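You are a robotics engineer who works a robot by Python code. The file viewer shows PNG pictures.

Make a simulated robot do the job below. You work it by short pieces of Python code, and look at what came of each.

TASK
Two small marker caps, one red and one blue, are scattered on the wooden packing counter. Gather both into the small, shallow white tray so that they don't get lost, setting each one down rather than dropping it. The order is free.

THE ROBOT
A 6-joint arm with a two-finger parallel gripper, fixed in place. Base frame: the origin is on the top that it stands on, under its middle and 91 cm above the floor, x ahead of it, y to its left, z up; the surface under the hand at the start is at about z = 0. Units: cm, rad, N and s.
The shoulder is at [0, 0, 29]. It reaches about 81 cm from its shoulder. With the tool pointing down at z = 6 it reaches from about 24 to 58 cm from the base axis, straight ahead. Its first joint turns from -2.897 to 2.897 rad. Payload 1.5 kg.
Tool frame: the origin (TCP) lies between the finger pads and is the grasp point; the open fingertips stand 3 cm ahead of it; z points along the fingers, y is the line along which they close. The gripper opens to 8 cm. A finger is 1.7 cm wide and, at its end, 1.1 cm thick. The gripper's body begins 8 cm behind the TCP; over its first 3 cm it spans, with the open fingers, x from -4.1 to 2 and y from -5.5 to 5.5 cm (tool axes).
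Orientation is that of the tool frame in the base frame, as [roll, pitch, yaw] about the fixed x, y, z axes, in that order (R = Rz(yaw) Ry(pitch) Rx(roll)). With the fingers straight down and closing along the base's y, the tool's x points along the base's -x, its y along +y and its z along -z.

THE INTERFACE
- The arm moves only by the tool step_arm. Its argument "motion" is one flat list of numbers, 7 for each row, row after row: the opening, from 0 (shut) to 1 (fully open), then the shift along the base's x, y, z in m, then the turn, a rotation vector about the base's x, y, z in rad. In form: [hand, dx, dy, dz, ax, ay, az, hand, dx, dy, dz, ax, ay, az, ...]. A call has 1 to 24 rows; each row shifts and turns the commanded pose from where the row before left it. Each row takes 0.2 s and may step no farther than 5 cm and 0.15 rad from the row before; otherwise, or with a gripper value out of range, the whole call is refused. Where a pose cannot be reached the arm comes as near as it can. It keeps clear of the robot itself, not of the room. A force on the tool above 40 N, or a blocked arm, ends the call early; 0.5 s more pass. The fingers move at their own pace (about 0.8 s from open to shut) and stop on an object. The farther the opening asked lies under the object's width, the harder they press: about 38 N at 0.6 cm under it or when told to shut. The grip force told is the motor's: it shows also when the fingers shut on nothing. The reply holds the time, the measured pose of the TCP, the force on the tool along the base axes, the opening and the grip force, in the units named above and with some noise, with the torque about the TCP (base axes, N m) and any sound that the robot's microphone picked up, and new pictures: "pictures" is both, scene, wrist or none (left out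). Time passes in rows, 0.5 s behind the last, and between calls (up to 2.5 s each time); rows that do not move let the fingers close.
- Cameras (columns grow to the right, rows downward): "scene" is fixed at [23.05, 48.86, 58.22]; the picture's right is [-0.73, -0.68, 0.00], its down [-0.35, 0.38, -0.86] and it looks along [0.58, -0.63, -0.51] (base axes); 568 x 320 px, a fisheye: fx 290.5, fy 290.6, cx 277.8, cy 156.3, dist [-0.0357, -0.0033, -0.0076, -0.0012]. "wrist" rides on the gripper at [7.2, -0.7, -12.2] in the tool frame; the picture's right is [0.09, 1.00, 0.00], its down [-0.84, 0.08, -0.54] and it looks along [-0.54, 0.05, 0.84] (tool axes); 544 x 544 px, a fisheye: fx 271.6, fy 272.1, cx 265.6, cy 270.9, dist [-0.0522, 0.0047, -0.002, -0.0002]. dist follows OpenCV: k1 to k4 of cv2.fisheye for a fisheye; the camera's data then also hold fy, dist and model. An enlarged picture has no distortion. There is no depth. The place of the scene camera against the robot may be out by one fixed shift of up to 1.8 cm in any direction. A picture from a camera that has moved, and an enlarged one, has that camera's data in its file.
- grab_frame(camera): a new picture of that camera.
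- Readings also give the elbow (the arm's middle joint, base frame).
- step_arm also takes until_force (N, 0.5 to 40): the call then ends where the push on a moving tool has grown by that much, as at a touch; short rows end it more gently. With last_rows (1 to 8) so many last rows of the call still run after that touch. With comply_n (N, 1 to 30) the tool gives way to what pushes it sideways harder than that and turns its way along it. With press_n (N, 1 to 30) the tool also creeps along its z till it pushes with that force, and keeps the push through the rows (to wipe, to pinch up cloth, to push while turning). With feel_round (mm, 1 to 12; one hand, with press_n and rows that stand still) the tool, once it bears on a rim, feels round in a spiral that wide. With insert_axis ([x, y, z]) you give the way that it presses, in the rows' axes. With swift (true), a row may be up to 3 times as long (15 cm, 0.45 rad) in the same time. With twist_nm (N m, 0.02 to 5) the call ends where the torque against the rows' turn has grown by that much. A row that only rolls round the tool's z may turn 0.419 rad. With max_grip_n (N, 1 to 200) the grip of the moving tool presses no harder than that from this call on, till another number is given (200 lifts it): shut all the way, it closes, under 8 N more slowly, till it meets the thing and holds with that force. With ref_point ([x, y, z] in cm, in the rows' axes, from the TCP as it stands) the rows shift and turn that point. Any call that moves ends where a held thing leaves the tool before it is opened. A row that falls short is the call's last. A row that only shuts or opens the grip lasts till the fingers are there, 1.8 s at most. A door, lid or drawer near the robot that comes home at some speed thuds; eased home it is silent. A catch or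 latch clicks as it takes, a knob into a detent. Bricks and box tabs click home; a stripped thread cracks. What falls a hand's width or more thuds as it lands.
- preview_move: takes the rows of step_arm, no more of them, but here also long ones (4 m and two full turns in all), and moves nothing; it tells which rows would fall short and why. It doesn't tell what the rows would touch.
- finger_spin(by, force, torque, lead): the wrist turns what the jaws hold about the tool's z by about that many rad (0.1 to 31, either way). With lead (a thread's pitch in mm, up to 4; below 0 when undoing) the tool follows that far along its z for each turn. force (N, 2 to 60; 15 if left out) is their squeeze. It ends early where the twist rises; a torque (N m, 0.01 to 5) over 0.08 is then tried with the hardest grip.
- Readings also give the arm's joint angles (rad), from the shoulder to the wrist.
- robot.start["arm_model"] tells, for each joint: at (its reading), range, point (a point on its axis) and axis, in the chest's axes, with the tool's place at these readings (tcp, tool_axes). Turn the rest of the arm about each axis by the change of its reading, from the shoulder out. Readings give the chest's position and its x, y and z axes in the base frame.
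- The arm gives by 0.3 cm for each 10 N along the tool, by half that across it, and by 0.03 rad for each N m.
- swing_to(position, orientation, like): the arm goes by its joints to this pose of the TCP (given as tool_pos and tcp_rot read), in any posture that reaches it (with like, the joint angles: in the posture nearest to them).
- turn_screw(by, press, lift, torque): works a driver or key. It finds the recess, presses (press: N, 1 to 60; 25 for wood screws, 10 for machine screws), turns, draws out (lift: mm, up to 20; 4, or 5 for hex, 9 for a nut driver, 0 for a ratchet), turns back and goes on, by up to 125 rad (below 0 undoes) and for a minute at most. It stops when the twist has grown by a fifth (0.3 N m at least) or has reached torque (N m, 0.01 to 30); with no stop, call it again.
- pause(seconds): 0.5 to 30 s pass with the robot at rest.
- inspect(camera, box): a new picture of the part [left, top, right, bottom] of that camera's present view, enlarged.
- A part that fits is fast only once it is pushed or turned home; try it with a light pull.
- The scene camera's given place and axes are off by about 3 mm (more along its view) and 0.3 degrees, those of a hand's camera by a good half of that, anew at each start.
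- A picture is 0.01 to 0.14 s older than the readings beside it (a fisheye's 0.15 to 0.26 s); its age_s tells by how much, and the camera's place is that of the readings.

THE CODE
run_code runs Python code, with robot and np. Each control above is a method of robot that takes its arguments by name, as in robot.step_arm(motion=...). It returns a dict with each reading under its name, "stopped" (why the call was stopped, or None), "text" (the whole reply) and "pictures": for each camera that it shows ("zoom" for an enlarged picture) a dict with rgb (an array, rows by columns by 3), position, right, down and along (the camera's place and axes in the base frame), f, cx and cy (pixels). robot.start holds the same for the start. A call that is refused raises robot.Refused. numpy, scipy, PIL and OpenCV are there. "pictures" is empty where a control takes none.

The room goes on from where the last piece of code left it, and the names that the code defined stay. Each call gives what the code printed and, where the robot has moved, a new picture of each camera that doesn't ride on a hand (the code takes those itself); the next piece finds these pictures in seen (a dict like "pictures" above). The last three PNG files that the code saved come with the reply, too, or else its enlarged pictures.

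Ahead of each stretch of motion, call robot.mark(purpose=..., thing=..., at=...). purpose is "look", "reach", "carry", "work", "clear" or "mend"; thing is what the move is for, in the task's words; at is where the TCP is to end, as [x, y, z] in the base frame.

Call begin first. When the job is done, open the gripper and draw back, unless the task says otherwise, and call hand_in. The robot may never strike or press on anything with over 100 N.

Request:
begin()

```text
The code runs in /workdir/runs/start0.
clock: 0.0
tool_pos: [13.15, -33.11, 29.15]
tcp_rot: [3.142, 0.001, 3.141]
contact_force: [-0.5, 0.7, 0.1]
wrist_torque: [-0.03, 0.02, -0.05]
finger_gap: 8.02
grip_force: 0.2
joint angles: [1.194, 0.178, 0.0, 1.731, -0.421, 1.463, -1.616]
elbow: [2.87, -7.78, 58.08]
chest position: [0.04, 0.08, 28.93]
chest axes: [[1.0, 0.0004, 0.0], [-0.0004, 1.0, 0.0], [0.0, 0.0, 1.0]]
at 0 s; pictures: scene
```

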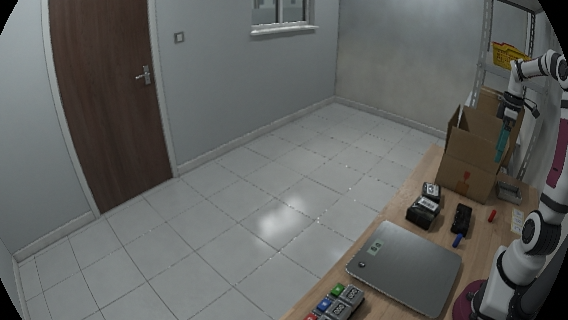

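```python
from PIL import Image
import json
print({k:v for k,v in robot.start.items() if k not in('pictures','text')})
for k,p in robot.start['pictures'].items():
    print(k,{a:b for a,b in p.items() if a!='rgb'})
w=robot.grab_frame(camera='wrist')
print(w['text'])
pw=w['pictures']['wrist']
print({a:b for a,b in pw.items() if a!='rgb'})
Image.fromarray(pw['rgb']).resize((1088,1088),Image.LANCZOS).save('w0.png')
z=robot.inspect(camera='scene',box=[420,150,568,270])
pz=z['pictures']['zoom']
print({a:b for a,b in pz.items() if a!='rgb'}, pz['rgb'].shape)
Image.fromarray(pz['rgb']).save('z0.png')
```

```text
{'stopped': None, 'clock': 0.0, 'tool_pos': [13.15, -33.11, 29.15], 'tcp_rot': [3.142, 0.001, 3.141], 'contact_force': [-0.5, 0.7, 0.1], 'wrist_torque': [-0.03, 0.02, -0.05], 'finger_gap': 8.02, 'grip_force': 0.2, 'joint angles': [1.194, 0.178, 0.0, 1.731, -0.421, 1.463, -1.616], 'elbow': [2.87, -7.78, 58.08], 'chest position': [0.04, 0.08, 28.93], 'chest axes': [[1.0, 0.0004, 0.0], [-0.0004, 1.0, 0.0], [0.0, 0.0, 1.0]], 'arm_model': {'at': [1.19363, 0.17715, 0.0, 1.73067, -0.4215, 1.46224, -1.61583], 'range': [[-2.86234, 2.86234], [-1.46608, 2.05949], [0.0, 0.0], [0.03491, 2.56563], [-2.86234, 2.86234], [-2.86234, 2.86234], [-3.00197, 3.00197]], 'point': [[0.0, 0.0, -10.0], [0.0, 0.0, 0.0], [0.58, -1.47, 8.86], [3.03, -7.66, 29.01], [6.51, -16.45, 28.87], [13.13, -33.15, 22.58], [13.13, -33.16, 15.58]], 'axis': [[0.0, 0.0, -1.0], [0.9297, 0.3682, 0.0], [0.0, 0.0, 0.0], [0.9297, 0.3682, 0.0], [0.3475, -0.8775, -0.3306], [0.8653, -0.039, -0.4997], [0.0006, -0.0006, -1.0]], 'slides': [False, False, False, False, False, False, False], 'tcp': [13.14, -33.17, 0.08], 'tool_axes': [[-1.0, -0.0003, -0.0006], [-0.0003, 1.0, -0.0006], [0.0006, -0.0006, -1.0]]}}
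scene {'position': array([23.05, 48.86, 58.22]), 'right': array([-0.7336, -0.6795,  0.    ]), 'down': array([-0.3495,  0.3773, -0.8576]), 'along': array([ 0.5828, -0.6292, -0.5143]), 'f': 290.5, 'cx': 277.8, 'cy': 156.3, 'fy': 290.6, 'dist': array([-0.0357, -0.0033, -0.0076, -0.0012]), 'model': 'fisheye', 'age_s': 0.222}
wrist {'position': array([  5.97, -33.87,  41.14]), 'right': array([-9.240e-02,  9.957e-01, -4.000e-04]), 'down': array([0.8365, 0.0779, 0.5425]), 'along': array([ 0.5402,  0.0499, -0.84  ]), 'f': 271.6, 'cx': 265.6, 'cy': 270.9, 'fy': 272.1, 'dist': array([-0.0522,  0.0047, -0.002 , -0.0002]), 'model': 'fisheye', 'age_s': 0.223}
taken
{'position': array([  5.97, -33.87,  41.14]), 'right': array([-9.240e-02,  9.957e-01, -4.000e-04]), 'down': array([0.8365, 0.0779, 0.5425]), 'along': array([ 0.5402,  0.0499, -0.84  ]), 'f': 271.6, 'cx': 265.6, 'cy': 270.9, 'fy': 272.1, 'dist': array([-0.0522,  0.0047, -0.002 , -0.0002]), 'model': 'fisheye', 'age_s': 0.223}
{'position': array([23.05, 48.86, 58.22]), 'right': array([-0.7336, -0.6795,  0.    ]), 'down': array([-0.3495,  0.3773, -0.8576]), 'along': array([ 0.5828, -0.6292, -0.5143]), 'f': 260.2, 'cx': 9.8, 'cy': 9.8, 'age_s': 0.222} (568, 568, 3)
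at 0 s; pictures: w0.png, z0.png
```

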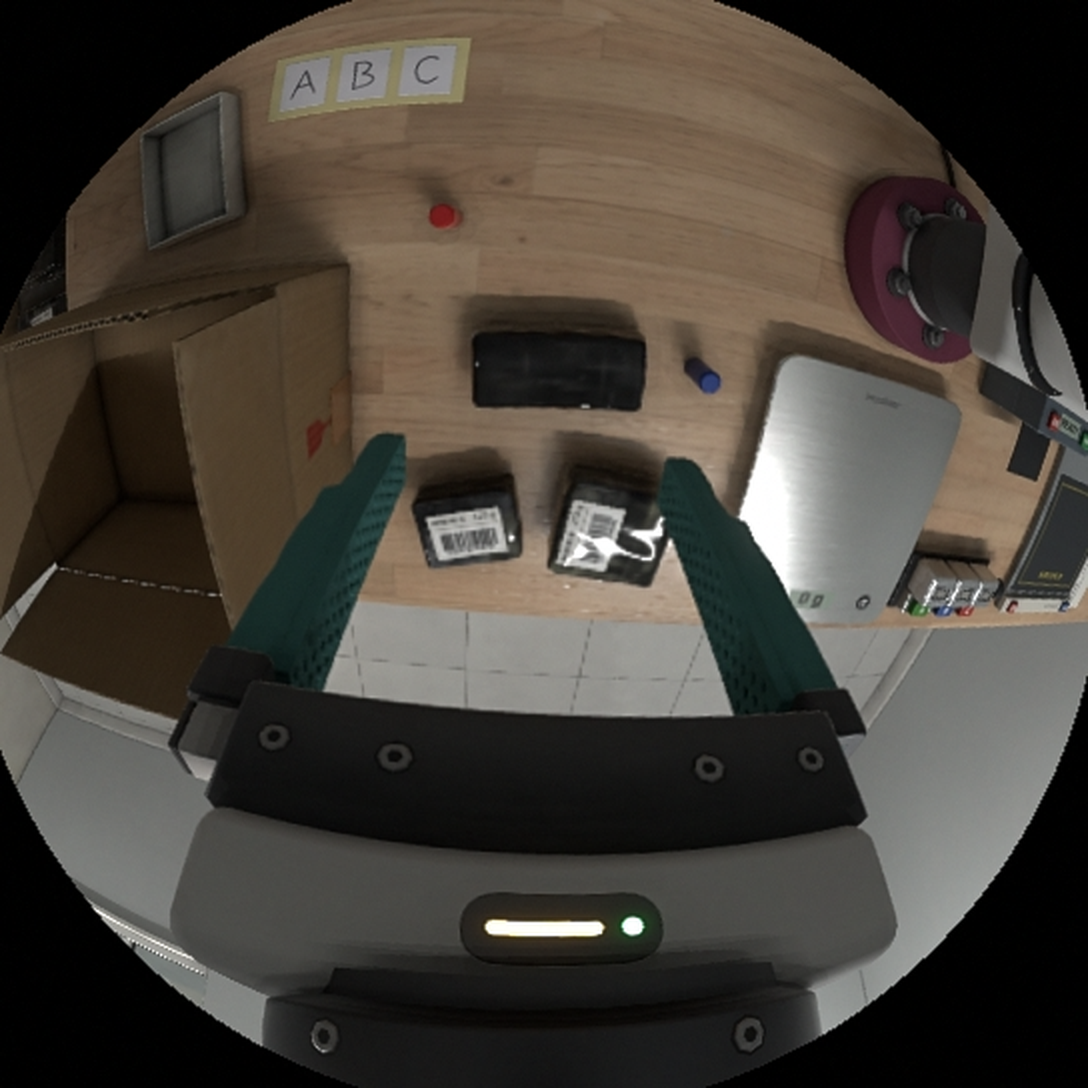

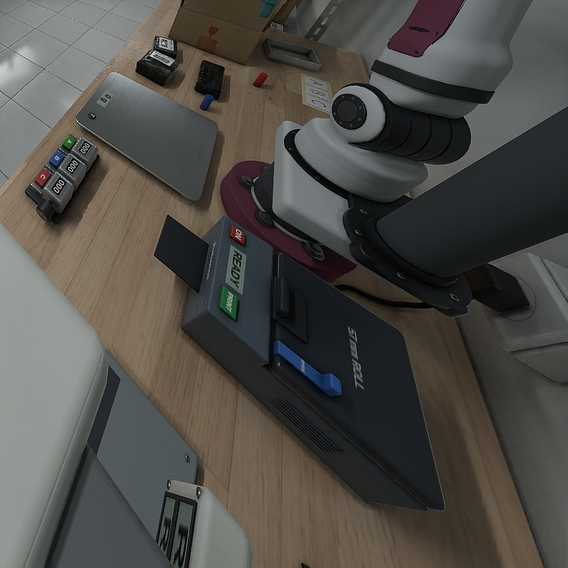

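```python
def zoom(cam,box,name):
    z=robot.inspect(camera=cam,box=box)
    p=z['pictures']['zoom']
    print(name,{a:(np.round(b,4).tolist() if not isinstance(b,str) else b) for a,b in p.items() if a!='rgb'}, p['rgb'].shape)
    Image.fromarray(p['rgb']).save(name+'.png')
    return p
zs1=zoom('scene',[445,195,505,255],'zs1')
zs2=zoom('scene',[480,165,535,220],'zs2')
zw1=zoom('wrist',[55,30,145,135],'zw1')
```

```text
zs1 {'position': [23.05, 48.86, 58.22], 'right': [-0.7336, -0.6795, 0.0], 'down': [-0.3495, 0.3773, -0.8576], 'along': [0.5828, -0.6292, -0.5143], 'f': 1262.1, 'cx': -839.4, 'cy': -118.9, 'age_s': 0.222} (568, 568, 3)
zs2 {'position': [23.05, 48.86, 58.22], 'right': [-0.7336, -0.6795, 0.0], 'down': [-0.3495, 0.3773, -0.8576], 'along': [0.5828, -0.6292, -0.5143], 'f': 1133.0, 'cx': -974.8, 'cy': 71.7, 'age_s': 0.222} (568, 568, 3)
zw1 {'position': [5.97, -33.87, 41.14], 'right': [-0.0924, 0.9957, -0.0004], 'down': [0.8365, 0.0779, 0.5425], 'along': [0.5402, 0.0499, -0.84], 'f': 339.5, 'cx': 727.9, 'cy': 727.9, 'age_s': 0.223} (544, 544, 3)
at 0 s; pictures: zs1.png, zs2.png, zw1.png
```

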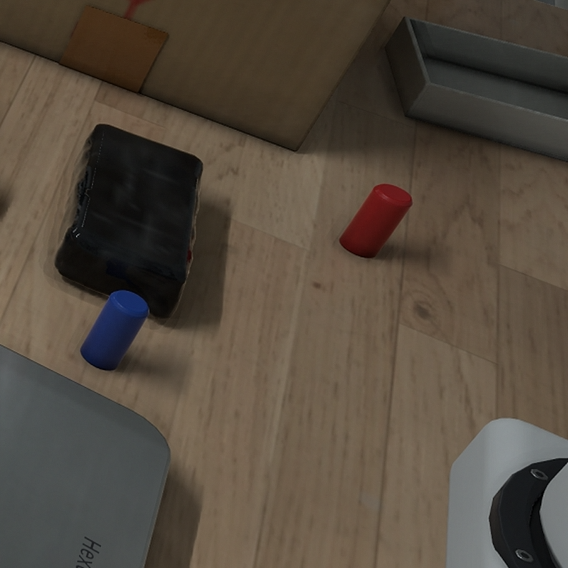

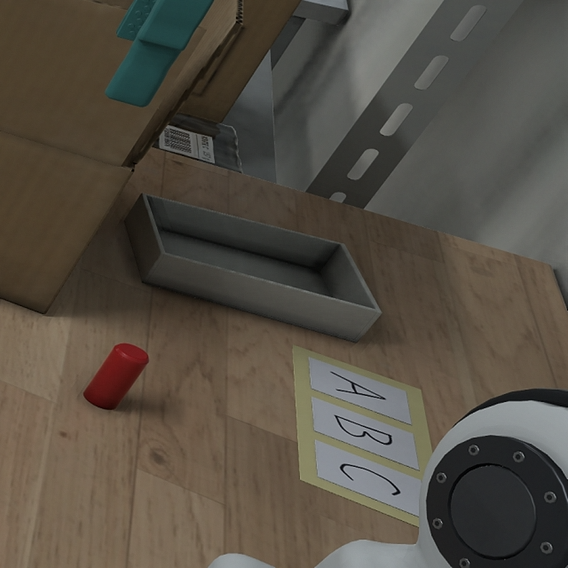

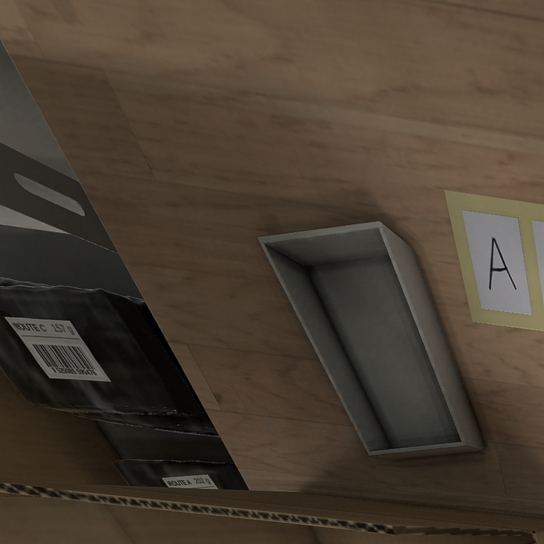

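```python
zw2=zoom('wrist',[195,80,250,135],'zw2')
zw3=zoom('wrist',[320,155,380,215],'zw3')
zw4=zoom('wrist',[10,80,190,260],'zw4')
```

```text
zw2 {'position': [5.97, -33.87, 41.14], 'right': [-0.0924, 0.9957, -0.0004], 'down': [0.8365, 0.0779, 0.5425], 'along': [0.5402, 0.0499, -0.84], 'f': 1525.6, 'cx': 578.1, 'cy': 1390.3, 'age_s': 0.223} (544, 544, 3)
zw3 {'position': [5.97, -33.87, 41.14], 'right': [-0.0924, 0.9957, -0.0004], 'down': [0.8365, 0.0779, 0.5425], 'along': [0.5402, 0.0499, -0.84], 'f': 1907.0, 'cx': -394.7, 'cy': 948.9, 'age_s': 0.223} (544, 544, 3)
zw4 {'position': [5.97, -33.87, 41.14], 'right': [-0.0924, 0.9957, -0.0004], 'down': [0.8365, 0.0779, 0.5425], 'along': [0.5402, 0.0499, -0.84], 'f': 258.7, 'cx': 554.5, 'cy': 554.5, 'age_s': 0.223} (544, 544, 3)
at 0 s; pictures: zw2.png, zw3.png, zw4.png
```

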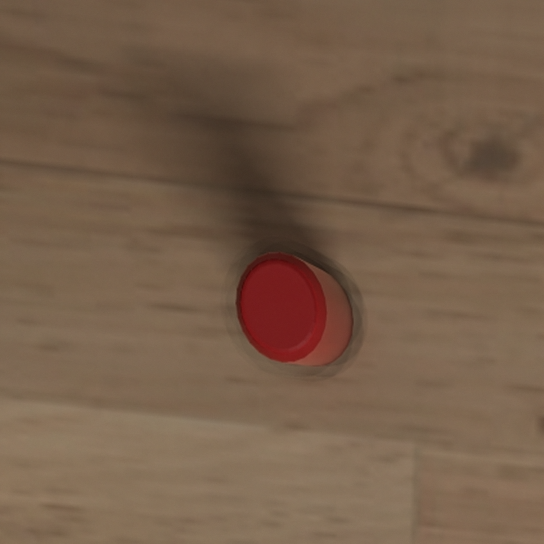

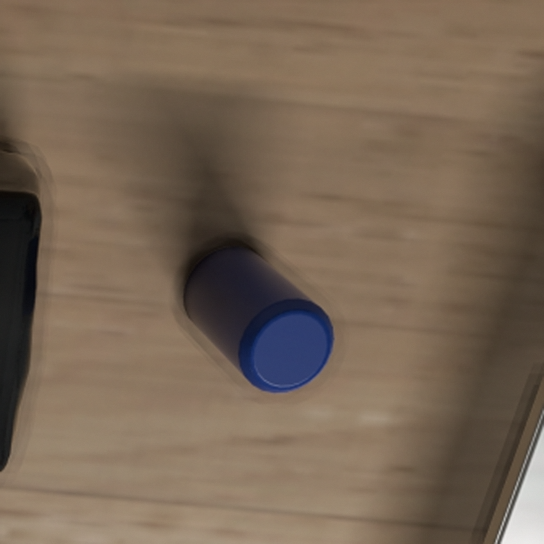

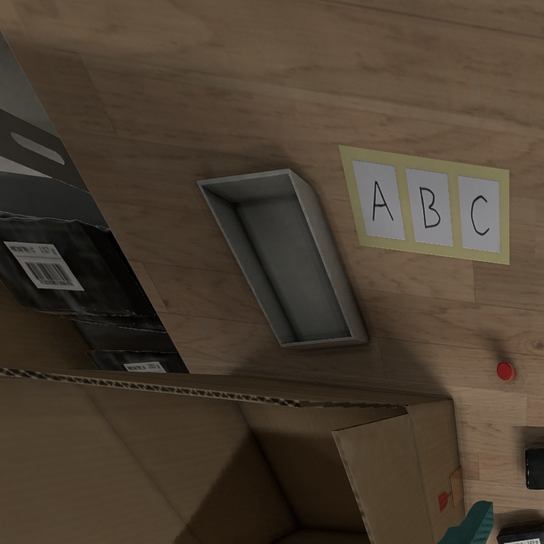

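```python
import cv2
def ray(p,u,v):
    if 'dist' in p and p.get('model')=='fisheye':
        K=np.array([[p['f'],0,p['cx']],[0,p['fy'],p['cy']],[0,0,1.]])
        xd=(u-p['cx'])/p['f']; yd=(v-p['cy'])/p['fy']; td=np.hypot(xd,yd)
        th=td
        k=p['dist']
        for i in range(50):
            th=td/(1+k[0]*th**2+k[1]*th**4+k[2]*th**6+k[3]*th**8)
        c=np.array([np.sin(th)*xd/td,np.sin(th)*yd/td,np.cos(th)])
    else:
        c=np.array([(u-p['cx'])/p['f'],(v-p['cy'])/p['f'],1.])
    d=c[0]*np.array(p['right'])+c[1]*np.array(p['down'])+c[2]*np.array(p['along'])
    return np.array(p['position'],float),d/np.linalg.norm(d)
def onz(p,u,v,z=0):
    o,d=ray(p,u,v); return o+d*(z-o[2])/d[2]
def tri(*obs):
    A=np.zeros((3,3));b=np.zeros(3);rs=[]
    for p,u,v in obs:
        o,d=ray(p,u,v);M=np.eye(3)-np.outer(d,d);A+=M;b+=M@o;rs.append((o,M))
    x=np.linalg.solve(A,b)
    return np.round(x,2),[round(float(np.linalg.norm(M@(x-o))),2) for o,M in rs]
def proj(p,X):
    d=np.array(X,float)-p['position']
    c=np.array([d@p['right'],d@p['down'],d@p['along']])
    if p.get('model')=='fisheye':
        r=np.hypot(c[0],c[1]);th=np.arctan2(r,c[2]);k=p['dist']
        td=th*(1+k[0]*th**2+k[1]*th**4+k[2]*th**6+k[3]*th**8)
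        return np.array([p['cx']+p['f']*td*c[0]/r,p['cy']+p['fy']*td*c[1]/r])
    return np.array([p['cx']+p['f']*c[0]/c[2],p['cy']+p['f']*c[1]/c[2]])
np.set_printoptions(suppress=True,precision=2)
print('red top',tri((zs1,392,196),(zw2,281,307)))
print('red base',tri((zs1,360,244),(zw2,308,313)),onz(zw2,308,313),onz(zs1,360,244))
print('blue top',tri((zs1,129,304),(zw3,287,346)))
print('blue base',tri((zs1,101,355),(zw3,230,288)),onz(zw3,230,288),onz(zs1,101,355))
print('knot',tri((zs1,421,311),(zw2,492,157)),onz(zw2,492,157),onz(zs1,421,311))
# tray rim corners
for n,a,b in [('far(-x,-y)',(342,243),(258,238)),('(-x,+y)',(381,313),(380,222)),('(+x,+y)',(160,253),(464,444)),('(+x,-y)',(142,194),(369,455))]:
    print(n,tri((zs2,*a),(zw1,*b)))
print('tray bottom corner',tri((zs2,359,341),(zw1,412,249)),tri((zs2,143,282),(zw1,484,447)))
print('label corner',tri((zs2,293,347),(zw1,472,322)),onz(zw1,472,322),onz(zs2,293,347))
print('box corner',onz(zs2,45,314),onz(zw4,458,422))
```

```text
red top (array([  5.78, -40.07,   4.06]), [0.91, 0.91])
red base (array([  5.73, -40.13,   0.06]), [0.92, 0.92]) [  4.82 -39.97   0.  ] [  6.61 -40.39   0.  ]
blue top (array([ 15.7 , -20.02,   4.04]), [0.83, 0.83])
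blue base (array([ 15.62, -20.03,  -0.02]), [0.85, 0.85]) [ 14.77 -19.9    0.  ] [ 16.43 -20.33  -0.  ]
knot (array([  2.69, -36.25,   0.01]), [0.94, 0.94]) [  1.76 -36.1    0.  ] [  3.64 -36.28   0.  ]
far(-x,-y) (array([ -5.5 , -67.3 ,   3.44]), [1.02, 1.02])
(-x,+y) (array([ -7.05, -58.7 ,   3.38]), [0.94, 0.94])
(+x,+y) (array([  4.33, -57.64,   2.54]), [0.99, 0.99])
(+x,-y) (array([  5.8 , -66.61,   2.3 ]), [0.92, 0.92])
tray bottom corner (array([ -7.05, -58.68,   0.73]), [0.89, 0.89]) (array([  4.22, -57.48,  -0.17]), [1.01, 1.01])
label corner (array([ -3.91, -55.85,   0.  ]), [0.89, 0.89]) [ -4.82 -55.81   0.  ] [ -2.97 -55.7    0.  ]
box corner [ 10.35 -47.95   0.  ] [ 11.35 -47.17   0.  ]
at 0 s; pictures: none, as the robot has not moved
```

```python
sh=np.array([-1.8,0.2,0])
def fix(p):
    q=dict(p);q['position']=np.array(p['position'])+sh;return q
s1,s2=fix(zs1),fix(zs2)
print('red top',tri((s1,392,196),(zw2,281,307)))
print('red base',tri((s1,360,244),(zw2,308,313)))
print('blue top',tri((s1,129,304),(zw3,287,346)))
print('blue base',tri((s1,101,355),(zw3,230,288)))
for n,a,b in [('far(-x,-y)',(342,243),(258,238)),('(-x,+y)',(381,313),(380,222)),('(+x,+y)',(160,253),(464,444)),('(+x,-y)',(142,194),(369,455))]:
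    print(n,tri((s2,*a),(zw1,*b)))
print('tray bottom corner',tri((s2,359,341),(zw1,412,249)),tri((s2,143,282),(zw1,484,447)))
print('red dia',np.linalg.norm(onz(zw2,237,305,4)-onz(zw2,326,309,4)),'blue',np.linalg.norm(onz(zw3,239,350,4)-onz(zw3,334,342,4)))
zs3=zoom('scene',[430,80,540,200],'zs3')
zw5=zoom('wrist',[0,120,190,340],'zw5')
zw6=zoom('wrist',[215,140,420,310],'zw6')
```

```text
red top (array([  4.9 , -39.89,   4.15]), [0.01, 0.01])
red base (array([  4.84, -39.95,   0.16]), [0.01, 0.01])
blue top (array([ 14.76, -19.95,   4.22]), [0.06, 0.06])
blue base (array([ 14.69, -19.95,   0.16]), [0.04, 0.04])
far(-x,-y) (array([ -6.55, -67.71,   3.02]), [0.14, 0.14])
(-x,+y) (array([ -8.15, -59.08,   2.9 ]), [0.07, 0.07])
(+x,+y) (array([  3.46, -57.33,   2.73]), [0.09, 0.09])
(+x,-y) (array([  4.95, -65.94,   2.75]), [0.02, 0.02])
tray bottom corner (array([ -8.11, -58.97,   0.3 ]), [0.01, 0.01]) (array([  3.35, -57.19,   0.  ]), [0.11, 0.11])
red dia 1.762933795638322 blue 1.8055042552100369
zs3 {'position': [23.05, 48.86, 58.22], 'right': [-0.7336, -0.6795, 0.0], 'down': [-0.3495, 0.3773, -0.8576], 'along': [0.5828, -0.6292, -0.5143], 'f': 659.6, 'cx': -386.7, 'cy': 346.0, 'age_s': 0.222} (568, 568, 3)
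zw5 {'position': [5.97, -33.87, 41.14], 'right': [-0.0924, 0.9957, -0.0004], 'down': [0.8365, 0.0779, 0.5425], 'along': [0.5402, 0.0499, -0.84], 'f': 208.8, 'cx': 447.6, 'cy': 447.6, 'age_s': 0.223} (544, 544, 3)
zw6 {'position': [5.97, -33.87, 41.14], 'right': [-0.0924, 0.9957, -0.0004], 'down': [0.8365, 0.0779, 0.5425], 'along': [0.5402, 0.0499, -0.84], 'f': 575.8, 'cx': 119.8, 'cy': 403.3, 'age_s': 0.223} (544, 544, 3)
at 0 s; pictures: zs3.png, zw5.png, zw6.png
```

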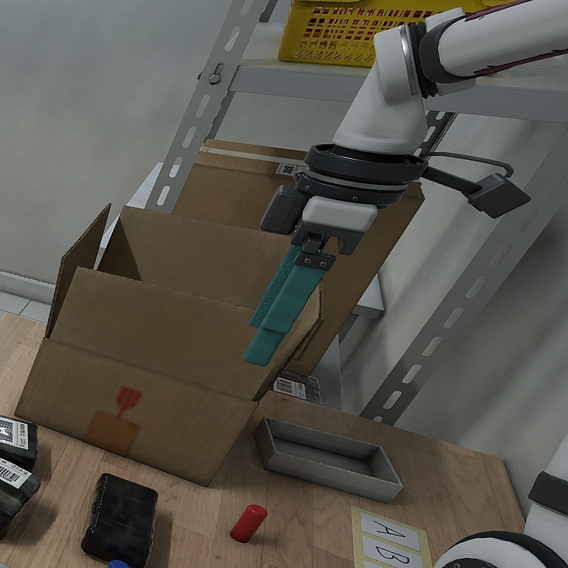

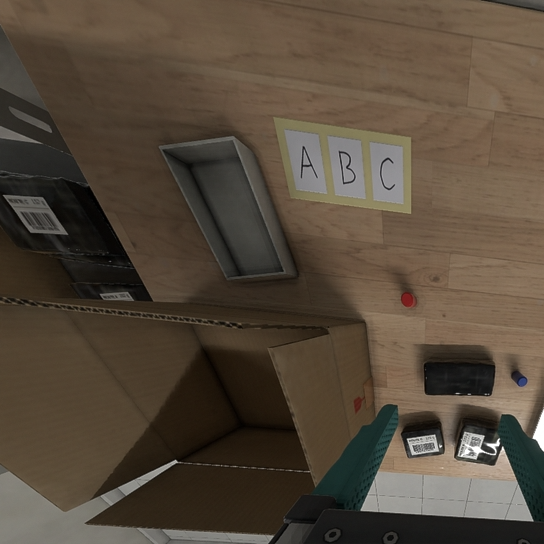

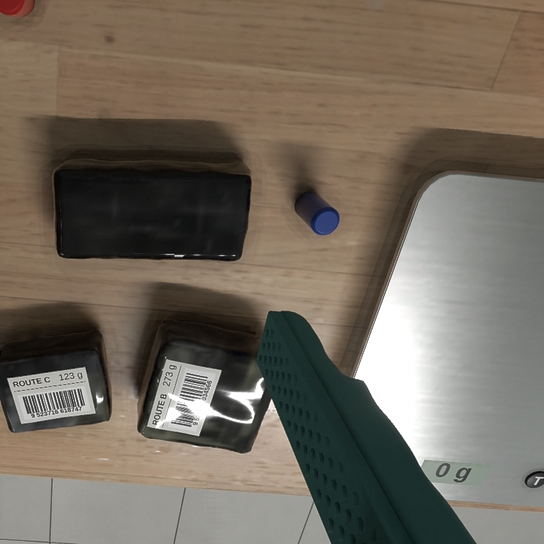

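```python
s3=fix(zs3)
print('bottom corner',onz(s3,208,487),onz(zw5,365,322),tri((s3,208,487),(zw5,365,322)))
print('body top corner',tri((s3,258,402),(zw5,328,328)))
print('other bottom',onz(s3,14,415))
zs4=zoom('scene',[485,105,530,185],'zs4')
zw7=zoom('wrist',[60,115,190,200],'zw7')
```

```text
bottom corner [  8.45 -47.85   0.  ] [  8.57 -47.66   0.  ] (array([  8.52, -47.6 ,   0.16]), [0.03, 0.03])
body top corner (array([  8.71, -47.56,  13.25]), [0.02, 0.02])
other bottom [ 30.95 -47.57   0.  ]
zs4 {'position': [23.05, 48.86, 58.22], 'right': [-0.7336, -0.6795, 0.0], 'down': [-0.3495, 0.3773, -0.8576], 'along': [0.5828, -0.6292, -0.5143], 'f': 1397.9, 'cx': -1241.4, 'cy': 366.0, 'age_s': 0.222} (568, 568, 3)
zw7 {'position': [5.97, -33.87, 41.14], 'right': [-0.0924, 0.9957, -0.0004], 'down': [0.8365, 0.0779, 0.5425], 'along': [0.5402, 0.0499, -0.84], 'f': 576.7, 'cx': 714.1, 'cy': 621.8, 'age_s': 0.223} (544, 544, 3)
at 0 s; pictures: zs4.png, zw7.png
```

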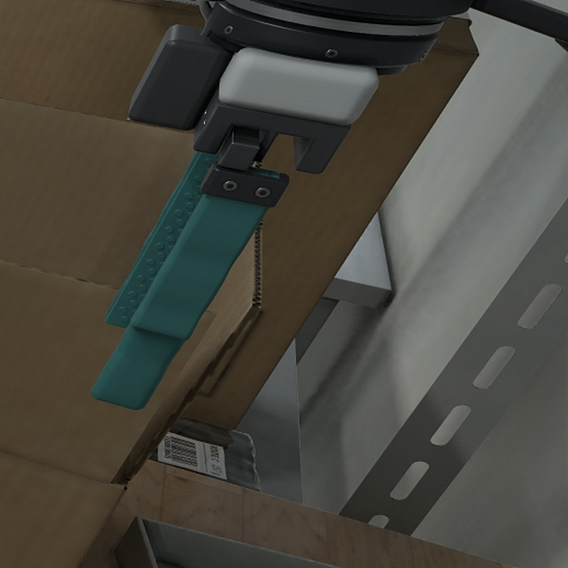

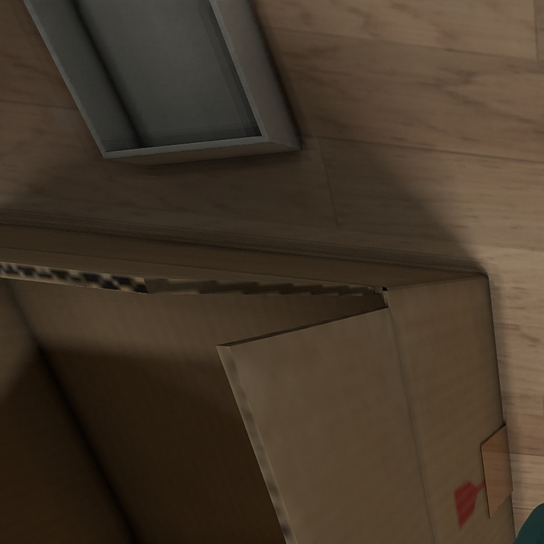

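```python
s4=fix(zs4)
print('-x flap top near',tri((s4,261,307),(zw7,148,286)))
print('+y flap top near',tri((s4,214,313),(zw7,218,346)))
print('+y flap far', [onz(s3,78,267,z) for z in (22,23,24)])
for z in (22,23,24): print('flap edge',z,onz(zw7,148,286,z),onz(zw7,0,268,z),onz(zw5,0,300,z))
print('parcel', tri((s1,182,284),(zw6,251,176)), tri((s1,62,250),(zw6,243,259)), tri((s1,202,160),(zw6,55,170)),tri((s1,98,126),(zw6,58,258)))
print('scale', [onz(zw6,u,v,2) for u,v in[(430,175),(410,215),(360,370),(540,178)]])
print('scale tri',tri((s1,165,440),(zw6,428,178)))
am=robot.start['arm_model']
from scipy.spatial.transform import Rotation as Rot
chest=np.array([0.04,0.08,28.93])
def fk(q):
    R=np.eye(3);t=np.zeros(3);pts=[]
    for i in range(7):
        ax=np.array(am['axis'][i]);p=np.array(am['point'][i])
        pts.append(R@p+t+chest)
        if np.linalg.norm(ax)<0.1: continue
        Ri=Rot.from_rotvec(ax/np.linalg.norm(ax)*(q[i]-am['at'][i])).as_matrix()
        t=R@(p-Ri@p)+t;R=R@Ri
    return R@np.array(am['tcp'])+t+chest, R@np.array(am['tool_axes']).T, np.array(pts)
print(fk(robot.start['joint angles']))
```

```text
-x flap top near (array([  7.92, -47.72,  24.62]), [0.11, 0.11])
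+y flap top near (array([  9.36, -47.03,  23.97]), [0.04, 0.04])
+y flap far [array([ 30.74, -52.41,  22.  ]), array([ 30.48, -49.61,  23.  ]), array([ 30.21, -46.81,  24.  ])]
flap edge 22 [  8.35 -49.98  22.  ] [  8.28 -53.97  22.  ] [  8.27 -67.37  22.  ]
flap edge 23 [  8.23 -49.14  23.  ] [  8.16 -52.92  23.  ] [  8.15 -65.62  23.  ]
flap edge 24 [  8.1 -48.3  24. ] [  8.04 -51.87  24.  ] [  8.03 -63.87  24.  ]
parcel (array([ 12.73, -24.99,   3.11]), [0.05, 0.05]) (array([ 18.19, -24.2 ,   2.45]), [0.1, 0.1]) (array([ 13.49, -37.21,   3.36]), [0.02, 0.02]) (array([ 18.98, -36.8 ,   3.19]), [0.16, 0.16])
scale [array([ 11.86, -13.27,   2.  ]), array([ 14.43, -13.63,   2.  ]), array([ 26.33, -13.18,   2.  ]), array([11.38, -6.13,  2.  ])]
scale tri (array([ 11.75, -13.53,   2.47]), [0.22, 0.22])
(array([ 13.17, -33.07,  28.97]), array([[-1.,  0.,  0.],
       [ 0.,  1.,  0.],
       [-0.,  0., -1.]]), array([[  0.04,   0.08,  18.93],
       [  0.04,   0.08,  28.93],
       [  0.62,  -1.4 ,  37.79],
       [  3.08,  -7.6 ,  57.93],
       [  6.55, -16.4 ,  57.78],
       [ 13.16, -33.09,  51.47],
       [ 13.16, -33.09,  44.47]]))
at 0 s; pictures: none, as the robot has not moved
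```

```python
from scipy.optimize import least_squares
def Rtool(az,lean,side):
    # fingers lean toward azimuth az; side=+1: camera on the side the fingers point to, -1: opposite
    a=np.radians(az);l=np.radians(lean)
    h=np.array([np.cos(a),np.sin(a),0]);up=np.array([0,0,1.])
    z=h*np.sin(l)-up*np.cos(l);x=side*(h*np.cos(l)+up*np.sin(l));y=np.cross(z,x)
    return np.stack([x,y,z],1)
idx=[0,1,3,4,5,6]
def ik(P,R,q0):
    def f(v):
        q=np.zeros(7);q[idx]=v
        p,r,_=fk(q)
        return np.r_[p-P,20*Rot.from_matrix(r@R.T).as_rotvec()]
    s=least_squares(f,np.array(q0)[idx]);q=np.zeros(7);q[idx]=s.x
    return q,np.linalg.norm(s.fun)
red=np.array([4.87,-39.92,0]);blue=np.array([14.72,-19.95,0])
tc=np.array([-1.57,-62.5,0]);tl=np.array([0.989,0.15,0]);ts=np.array([0.15,-0.989,0])
p1=tc-1.7*tl+1.4*ts;p2=tc+1.0*tl-1.5*ts
def tcp_for(cap,R,zc=2.6): return cap+np.array([0,0,zc])-1.5*R[:,2]
q0=np.array(robot.start['joint angles'])
print(q0,p1,p2)
for side in(-1,1):
  for n,c,azs in[('red',red,(0,-45,-82,-120,-150)),('blue',blue,(0,-30,-55,-82,-120,-150,-180)),('p1',p1,(-82,-90,-105)),('p2',p2,(-82,-90,-105))]:
    for az in azs:
        R=Rtool(az,20,side);q,e=ik(tcp_for(c,R),R,q0)
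        print(side,n,az,q,round(e,3))
```

```text
[ 1.19  0.18  0.    1.73 -0.42  1.46 -1.62] [ -3.04 -64.14   0.  ] [ -0.81 -60.87   0.  ]
-1 red 0 [ 1.65  0.79  0.    1.82  0.41  0.75 -2.36] 0.0
-1 red -45 [ 1.6   0.69  0.    2.09  1.05  0.32 -1.98] 0.0
-1 red -82 [ 1.46  0.66  0.    2.18 -0.2  -0.05  0.2 ] 0.0
-1 red -120 [ 1.31  0.69  0.    2.09  2.07 -0.31 -1.17] 0.0
-1 red -150 [ 1.25  0.75  0.    1.93 -0.9   0.59  1.89] 0.0
-1 blue 0 [ 1.26  0.54  0.    2.6   1.77  0.4  -3.23] 0.0
-1 blue -30 [ 1.13  0.53  0.    2.72 -0.34 -0.52 -0.02] 0.0
-1 blue -55 [ 0.93  0.53  0.    2.76  0.17 -0.58  0.16] 0.0
-1 blue -82 [ 0.72  0.53  0.    2.71  0.69 -0.49  0.28] 0.0
-1 blue -120 [ 0.6   0.55  0.    2.54  1.75 -0.4  -0.06] 0.0
-1 blue -150 [ 0.63  0.59  0.    2.38 -0.94  0.52  2.63] 0.0
-1 blue -180 [ 0.72  0.63  0.    2.24 -0.6   0.67  2.65] 0.0
-1 p1 -82 [ 1.65  1.29  0.    0.72 -0.14  0.92 -0.52] 0.0
-1 p1 -90 [ 1.63  1.28  0.    0.74 -2.88 -0.9   3.31] 0.0
-1 p1 -105 [ 1.59  1.29  0.    0.72 -0.36  0.93  0.07] 0.0
-1 p2 -82 [ 1.61  1.13  0.    1.07 -0.08  0.7  -0.44] 0.0
-1 p2 -90 [ 1.59  1.12  0.    1.08 -0.17  0.69 -0.2 ] 0.0
-1 p2 -105 [ 1.55  1.13  0.    1.05 -0.35  0.72  0.22] 0.0
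1 red 0 [1.65 0.79 0.   1.82 0.41 0.75 0.79] 0.0
1 red -45 [ 1.6   0.69  0.    2.09 -1.93 -0.32 -1.81] 0.0
1 red -82 [ 1.46  0.66  0.    2.18 -0.2  -0.05 -2.94] 0.0
1 red -120 [ 1.31  0.69  0.    2.09 -1.23  0.31 -1.33] 0.0
1 red -150 [ 1.25  0.75  0.    1.93 -0.9   0.59 -1.25] 0.0
1 blue 0 [ 1.26  0.54  0.    2.6   1.77  0.4  -0.09] 0.0
1 blue -30 [ 1.13  0.53  0.    2.72 -0.34 -0.51 -3.16] 0.0
1 blue -55 [ 0.93  0.53  0.    2.76  0.17 -0.58 -2.98] 0.0
1 blue -82 [ 0.72  0.53  0.    2.71  0.69 -0.49 -2.86] 0.0
1 blue -120 [ 0.6   0.55  0.    2.54 -1.6   0.4  -0.27] 0.0
1 blue -150 [ 0.63  0.59  0.    2.38 -0.94  0.52 -0.51] 0.0
1 blue -180 [ 0.72  0.63  0.    2.24 -0.6   0.67 -0.5 ] 0.0
1 p1 -82 [ 1.65  1.29  0.    0.72 -0.14  0.92 -3.66] 0.0
1 p1 -90 [ 1.63  1.28  0.    0.74 -0.21  0.9  -3.45] 0.0
1 p1 -105 [ 1.59  1.29  0.    0.72 -0.36  0.93 -3.07] 0.0
1 p2 -82 [ 1.61  1.13  0.    1.07 -0.08  0.7  -3.58] 0.0
1 p2 -90 [ 1.59  1.12  0.    1.08 -0.17  0.69 -3.34] 0.0
1 p2 -105 [ 1.55  1.13  0.    1.05 -0.35  0.72 -2.92] 0.0
at 0 s; pictures: none, as the robot has not moved
```

```python
qs=np.array([1.1,0.55,0,2.4,0.5,0.4,-2.])
for lean in (10,12,15):
  for az in (0,15,30,45,60):
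    R=Rtool(az,lean,-1);q,e=ik(tcp_for(blue,R),R,qs)
    q2,e=ik(tcp_for(blue,R)+[0,0,6],R,q)
    print('blue',lean,az,q,q2,round(e,3))
for lean in (15,18):
  for az in (0,-15,-30,-45,-60):
    R=Rtool(az,lean,-1);q,e=ik(tcp_for(red,R),R,[1.6,.7,0,2,.4,.6,-2])
    print('red',lean,az,q,round(e,3))
for lean,pp in ((10,tc-1.6*ts+1*tl),(12,tc-1.6*ts+1*tl),(15,tc+1.2*ts-1.7*tl),(18,tc+1.2*ts-1.7*tl)):
  for az in (-60,-70,-82):
    R=Rtool(az,lean,-1);q,e=ik(tcp_for(pp,R),R,[1.6,1.2,0,.8,0,.8,-.5])
    print('tray',pp,lean,az,q,round(e,3))
```

```text
blue 10 0 [ 1.09  0.5   0.    2.55  1.45  0.18 -2.62] [ 1.09  0.24  0.    2.55  0.42  0.37 -1.67] 0.0
blue 10 15 [ 1.1   0.51  0.    2.51  1.05  0.22 -2.52] [ 1.1   0.26  0.    2.51  0.37  0.44 -1.92] 0.0
blue 10 30 [ 1.11  0.52  0.    2.47  0.76  0.27 -2.51] [ 1.11  0.28  0.    2.47  0.29  0.51 -2.14] 0.0
blue 10 45 [ 1.1   0.53  0.    2.43  0.54  0.33 -2.58] [ 1.1   0.3   0.    2.43  0.21  0.57 -2.35] 0.0
blue 10 60 [ 1.08  0.55  0.    2.39  0.37  0.38 -2.68] [ 1.08  0.32  0.    2.39  0.13  0.63 -2.55] 0.0
blue 12 0 [ 1.12  0.5   0.    2.56  1.6   0.22 -2.82] [ 1.12  0.24  0.    2.56  0.56  0.36 -1.83] 0.0
blue 12 15 [ 1.14  0.52  0.    2.51  1.16  0.25 -2.68] [ 1.14  0.26  0.    2.51  0.46  0.45 -2.05] 0.0
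blue 12 30 [ 1.14  0.53  0.    2.47  0.83  0.31 -2.63] [ 1.14  0.29  0.    2.46  0.35  0.53 -2.25] 0.0
blue 12 45 [ 1.13  0.54  0.    2.42  0.58  0.37 -2.66] [ 1.13  0.31  0.    2.42  0.25  0.6  -2.43] 0.0
blue 12 60 [ 1.11  0.56  0.    2.37  0.39  0.43 -2.74] [ 1.11  0.34  0.    2.37  0.15  0.66 -2.61] 0.0
blue 15 0 [ 1.17  0.51  0.    2.58  1.71  0.28 -3.02] [ 1.17  0.24  0.    2.58  0.75  0.37 -2.07] 0.0
blue 15 15 [ 1.19  0.53  0.    2.52  1.26  0.31 -2.85] [ 1.19  0.27  0.    2.52  0.58  0.47 -2.23] 0.0
blue 15 30 [ 1.19  0.54  0.    2.46  0.89  0.36 -2.77] [ 1.19  0.3   0.    2.46  0.44  0.56 -2.39] 0.0
blue 15 45 [ 1.17  0.56  0.    2.4   0.61  0.43 -2.77] [ 1.17  0.33  0.    2.4   0.3   0.65 -2.54] 0.0
blue 15 60 [ 1.14  0.58  0.    2.34  0.41  0.5  -2.82] [ 1.14  0.36  0.    2.35  0.18  0.72 -2.7 ] 0.0
red 15 0 [ 1.61  0.77  0.    1.83  0.3   0.7  -2.19] 0.0
red 15 -15 [ 1.6   0.74  0.    1.91  0.41  0.58 -1.98] 0.0
red 15 -30 [ 1.59  0.71  0.    1.97  0.51  0.46 -1.75] 0.0
red 15 -45 [ 1.56  0.69  0.    2.03  0.59  0.34 -1.5 ] 0.0
red 15 -60 [ 1.52  0.68  0.    2.07  0.58  0.23 -1.14] 0.0
red 18 0 [ 1.64  0.78  0.    1.83  0.37  0.73 -2.29] 0.0
red 18 -15 [ 1.63  0.75  0.    1.92  0.52  0.59 -2.11] 0.0
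red 18 -30 [ 1.61  0.71  0.    2.    0.68  0.45 -1.94] 0.0
red 18 -45 [ 1.58  0.69  0.    2.06  0.86  0.32 -1.78] 0.0
red 18 -60 [ 1.54  0.67  0.    2.11  1.03  0.19 -1.59] 0.0
tray [ -0.82 -60.77   0.  ] 10 -60 [ 1.62  1.34  0.    0.57 -0.25  1.28 -0.97] 0.0
tray [ -0.82 -60.77   0.  ] 10 -70 [ 1.61  1.32  0.    0.63 -0.26  1.22 -0.76] 0.0
tray [ -0.82 -60.77   0.  ] 10 -82 [ 1.6   1.3   0.    0.66 -0.29  1.18 -0.5 ] 0.0
tray [ -0.82 -60.77   0.  ] 12 -60 [ 1.63  1.29  0.    0.68 -0.18  1.17 -0.97] 0.0
tray [ -0.82 -60.77   0.  ] 12 -70 [ 1.62  1.27  0.    0.74 -0.2   1.11 -0.75] 0.0
tray [ -0.82 -60.77   0.  ] 12 -82 [ 1.6   1.25  0.    0.77 -0.24  1.07 -0.48] 0.0
tray [ -3.07 -63.94   0.  ] 15 -60 [ 1.68  1.53  0.    0.21 -0.23  1.4  -1.07] 0.496
tray [ -3.07 -63.94   0.  ] 15 -70 [ 1.66  1.53  0.    0.21 -0.27  1.38 -0.86] 0.123
tray [ -3.07 -63.94   0.  ] 15 -82 [ 1.64  1.44  0.    0.38 -0.28  1.25 -0.58] 0.0
tray [ -3.07 -63.94   0.  ] 18 -60 [ 1.69  1.45  0.    0.38 -0.14  1.26 -1.07] 0.0
tray [ -3.07 -63.94   0.  ] 18 -70 [ 1.67  1.36  0.    0.56 -0.13  1.11 -0.83] 0.0
tray [ -3.07 -63.94   0.  ] 18 -82 [ 1.64  1.32  0.    0.64 -0.19  1.02 -0.53] 0.0
at 0 s; pictures: none, as the robot has not moved
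```

```python
from scipy.spatial.transform import Slerp
from math import comb
state={'P':np.array(robot.start['tool_pos'],float),'R':Rot.from_euler('xyz',robot.start['tcp_rot']).as_matrix(),'q':np.array(robot.start['joint angles']),'g':1.0}
def upd(r):
    state['P']=np.array(r['tool_pos'],float);state['R']=Rot.from_euler('xyz',r['tcp_rot']).as_matrix();state['q']=np.array(r['joint angles'])
    print('pos',r['tool_pos'],'rot',r['tcp_rot'],'F',r['contact_force'],'gap',r['finger_gap'],'grip',r['grip_force'],'q',r['joint angles'],'stopped',r['stopped'])
def bez(pts,s):
    n=len(pts)-1
    return sum(comb(n,i)*(1-s)**(n-i)*s**i*np.array(p,float) for i,p in enumerate(pts))
def ease(t): return 0.35*t+0.65*(3*t*t-2*t**3)
def plan(pts,Rf,n,g0,g1,gspan=(0,1)):
    ss=np.linspace(0,1,400);C=np.array([bez(pts,s) for s in ss]);L=np.r_[0,np.cumsum(np.linalg.norm(np.diff(C,axis=0),axis=1))]
    poses=[]
    for i in range(1,n+1):
        e=ease(i/n);P=np.array([np.interp(e*L[-1],L,C[:,k]) for k in range(3)])
        g=g0+(g1-g0)*np.clip((e-gspan[0])/(gspan[1]-gspan[0]),0,1)
        poses.append((g,P,Rf(e)))
    return poses
def slerpf(R0,R1,a=0,b=1):
    s=Slerp([0,1],Rot.from_matrix([R0,R1]))
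    return lambda e:s(float(np.clip((e-a)/(b-a),0,1))).as_matrix()
def rows(poses):
    P,R=state['P'],state['R'];m=[]
    for g,P1,R1 in poses:
        m+=[float(g)]+list((P1-P)/100)+list(Rot.from_matrix(R1@R.T).as_rotvec());P,R=P1,R1
    return [float(x) for x in m]
def show(poses):
    q=state['q'];m=np.array(rows(poses)).reshape(-1,7)
    for (g,P,R),r in zip(poses,m):
        q,e=ik(P,R,q);print(round(g,2),P,'step %.1f %.3f'%(100*np.linalg.norm(r[1:4]),np.linalg.norm(r[4:])),q,round(e,2))
Rb=Rtool(20,12,-1);Gb=tcp_for(blue,Rb);Ab=Gb+[0,0,6.5]
ps=plan([state['P'],Gb+[0,0,20],Ab],slerpf(state['R'],Rb),10,1.0,0.48,(0,0.8))
show(ps)
pv=robot.preview_move(motion=rows(ps+[(0.48,Gb,Rb)]));print(pv['text'])
```

```text
0.97 [ 13.27 -31.91  28.66] step 1.3 0.022 [ 1.19  0.14  0.    1.79 -0.4   1.43 -1.62] 0.0
0.91 [ 13.45 -30.07  27.76] step 2.1 0.034 [ 1.17  0.1   0.    1.88 -0.36  1.37 -1.62] 0.0
0.84 [ 13.67 -27.83  26.39] step 2.6 0.044 [ 1.15  0.05  0.    1.99 -0.3   1.29 -1.62] 0.0
0.76 [ 13.89 -25.5   24.5 ] step 3.0 0.050 [ 1.13  0.01  0.    2.11 -0.23  1.19 -1.63] 0.0
0.68 [ 14.1  -23.41  22.09] step 3.2 0.053 [ 1.12 -0.01  0.    2.23 -0.15  1.06 -1.66] 0.0
0.59 [ 14.26 -21.81  19.33] step 3.2 0.053 [ 1.11  0.01  0.    2.33 -0.06  0.92 -1.7 ] 0.0
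0.51 [ 14.36 -20.79  16.5 ] step 3.0 0.050 [ 1.11  0.06  0.    2.41  0.05  0.77 -1.77] 0.0
0.48 [ 14.41 -20.27  13.92] step 2.6 0.044 [ 1.12  0.13  0.    2.46  0.18  0.65 -1.88] 0.0
0.48 [ 14.42 -20.09  11.87] step 2.1 0.034 [ 1.13  0.2   0.    2.49  0.3   0.55 -2.  ] 0.0
0.48 [ 14.43 -20.06  10.57] step 1.3 0.022 [ 1.14  0.25  0.    2.49  0.39  0.5  -2.09] 0.0
every row is in reach
at 0 s; pictures: scene
```

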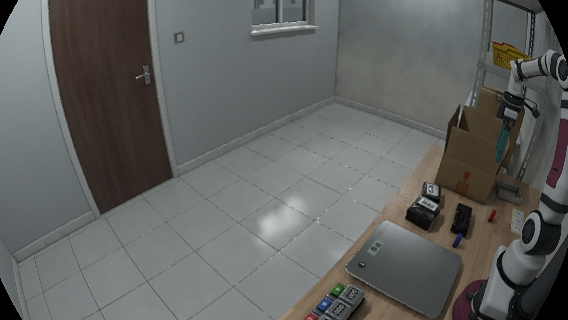

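```python
robot.mark(purpose='reach',thing='blue marker cap',at=[float(x) for x in Gb])
r=robot.step_arm(motion=rows(ps));upd(r)
w1=robot.grab_frame(camera='wrist')['pictures']['wrist']
from PIL import ImageDraw
def overlay(p,circles=(),pts=(),name='o',scale=1):
    im=Image.fromarray(p['rgb']);im=im.resize((im.width*scale,im.height*scale),Image.LANCZOS);d=ImageDraw.Draw(im)
    for c,rad in circles:
        for a in np.linspace(0,2*np.pi,24,endpoint=False):
            u=(proj(p,np.array(c)+rad*np.array([np.cos(a),np.sin(a),0]))+0.5)*scale
            d.ellipse([u[0]-1,u[1]-1,u[0]+1,u[1]+1],fill=(255,255,0))
    for c in pts:
        u=(proj(p,c)+0.5)*scale;d.line([u[0]-5,u[1],u[0]+5,u[1]],fill=(0,255,0));d.line([u[0],u[1]-5,u[0],u[1]+5],fill=(0,255,0))
    im.save(name+'.png')
overlay(w1,name='w1',scale=2)
u=proj(w1,blue+[0,0,2.5]);print(u)
zb=zoom('wrist',[int(u[0]-70),int(u[1]-70),int(u[0]+70),int(u[1]+70)],'zb')
overlay(zb,[(blue+[0,0,4.1],0.9),(blue,0.9)],name='zbo',scale=2)
```

```text
pos [14.39, -20.06, 10.5] rot [3.14, 0.204, -2.794] F [-0.2, 0.3, -0.5] gap 3.81 grip 0.1 q [1.138, 0.255, 0.0, 2.494, 0.387, 0.492, -2.082] stopped None
[267.77 196.45]
zb {'position': [5.55, -24.1, 20.87], 'right': [-0.4253, 0.9049, -0.0169], 'down': [0.641, 0.3144, 0.7003], 'along': [0.6389, 0.2871, -0.7137], 'f': 903.8, 'cx': 266.1, 'cy': 560.3, 'age_s': 0.211} (544, 544, 3)
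at 2 s; pictures: scene, w1.png, zb.png, zbo.png
```

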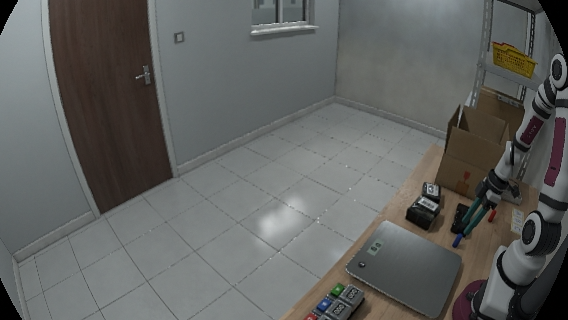

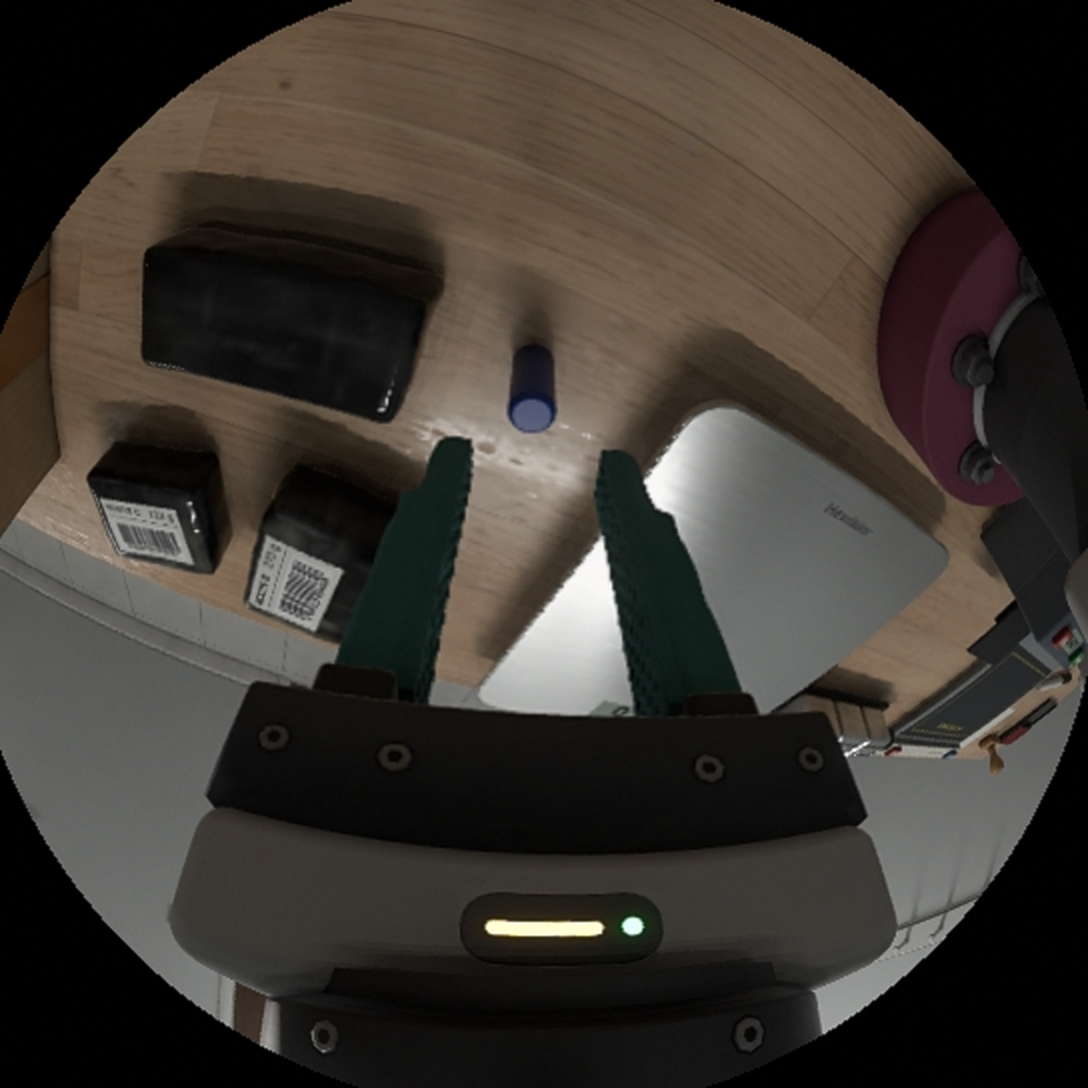

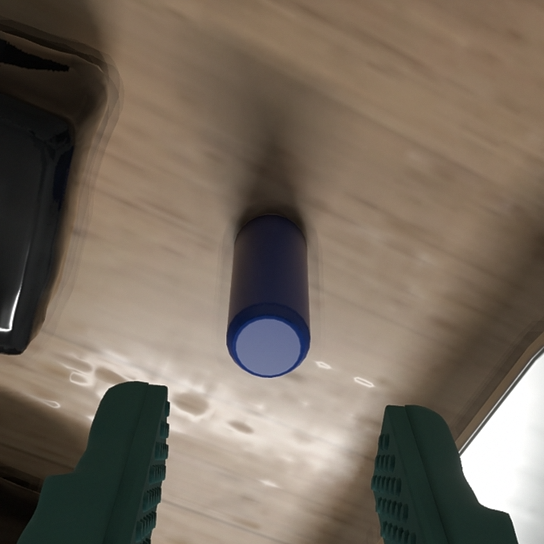

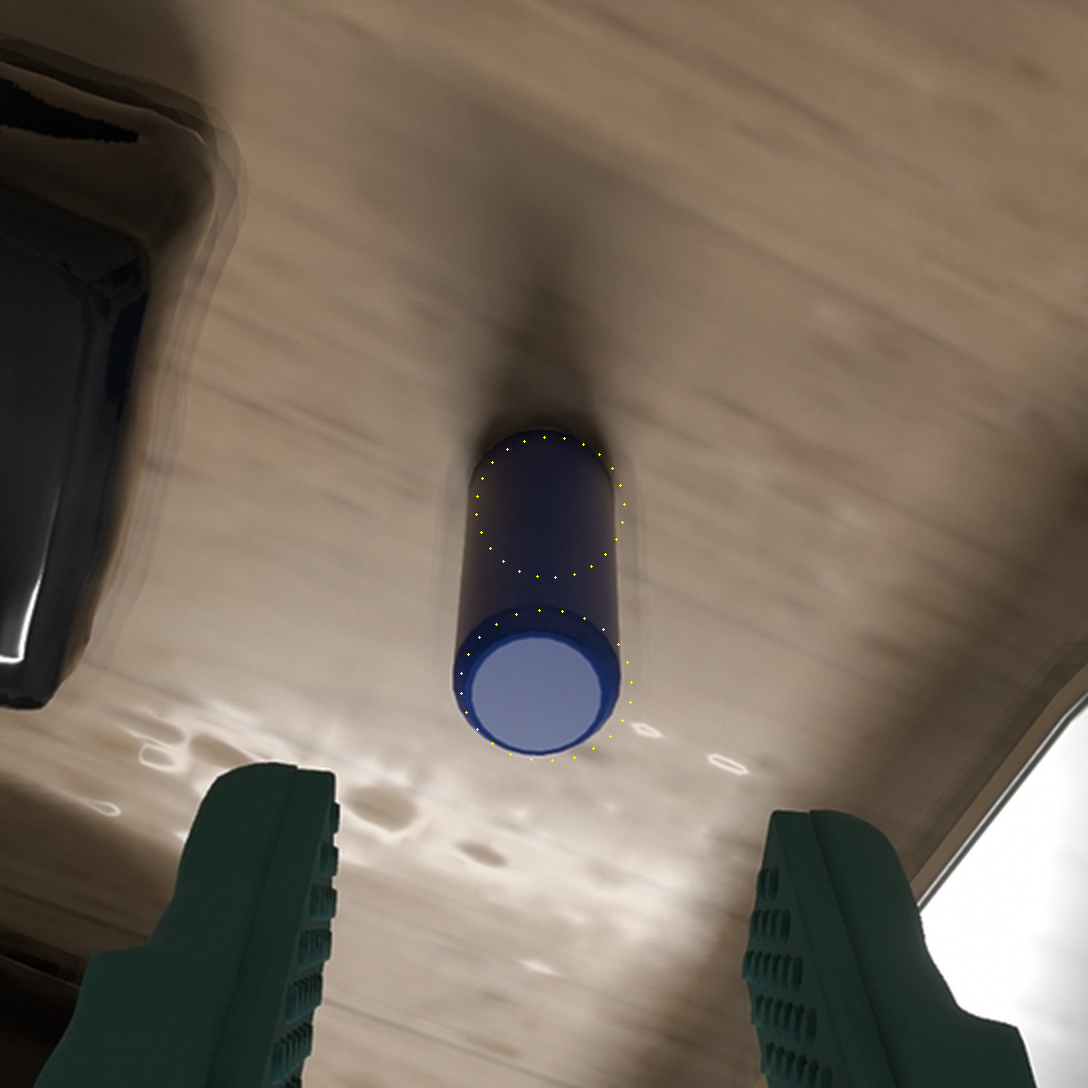

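```python
P,R=state['P'],state['R']
for sy in(-1,1):
    print([proj(zb,P+R@np.array([x,sy*1.9,3.])) for x in(0.85,0.6,0)])
def intool(p,u,v,axis,val):
    o,d=ray(p,u,v);o=state['R'].T@(o-state['P']);d=state['R'].T@d
    return o+d*(val-o[axis])/d[axis]
for uv in[(167,386),(386,406),(120,383),(432,409)]: print(uv,intool(zb,*uv,2,3.0))
for uv in[(45,476),(85,470),(511,515),(478,503)]: print(uv,intool(zb,*uv,0,0.7))
print('top',onz(zb,268,345,4.2),tri((zb,268,345),(zw3,289,349)))
```

```text
[array([168.74, 403.24]), array([168.25, 416.13]), array([167.12, 446.22])]
[array([378.8 , 421.49]), array([376.6 , 434.08]), array([371.47, 463.48])]
(167, 386) [ 1.17 -1.94  3.  ]
(386, 406) [1.16 1.98 3.  ]
(120, 383) [ 1.15 -2.77  3.  ]
(432, 409) [1.18 2.81 3.  ]
(45, 476) [ 0.7  -3.53  0.19]
(85, 470) [ 0.7  -2.97  0.49]
(511, 515) [0.7  3.72 0.16]
(478, 503) [0.7  3.25 0.47]
top [ 14.74 -20.05   4.2 ] (array([ 14.88, -19.92,   4.03]), [0.09, 0.09])
at 2 s; pictures: none, as the robot has not moved
```

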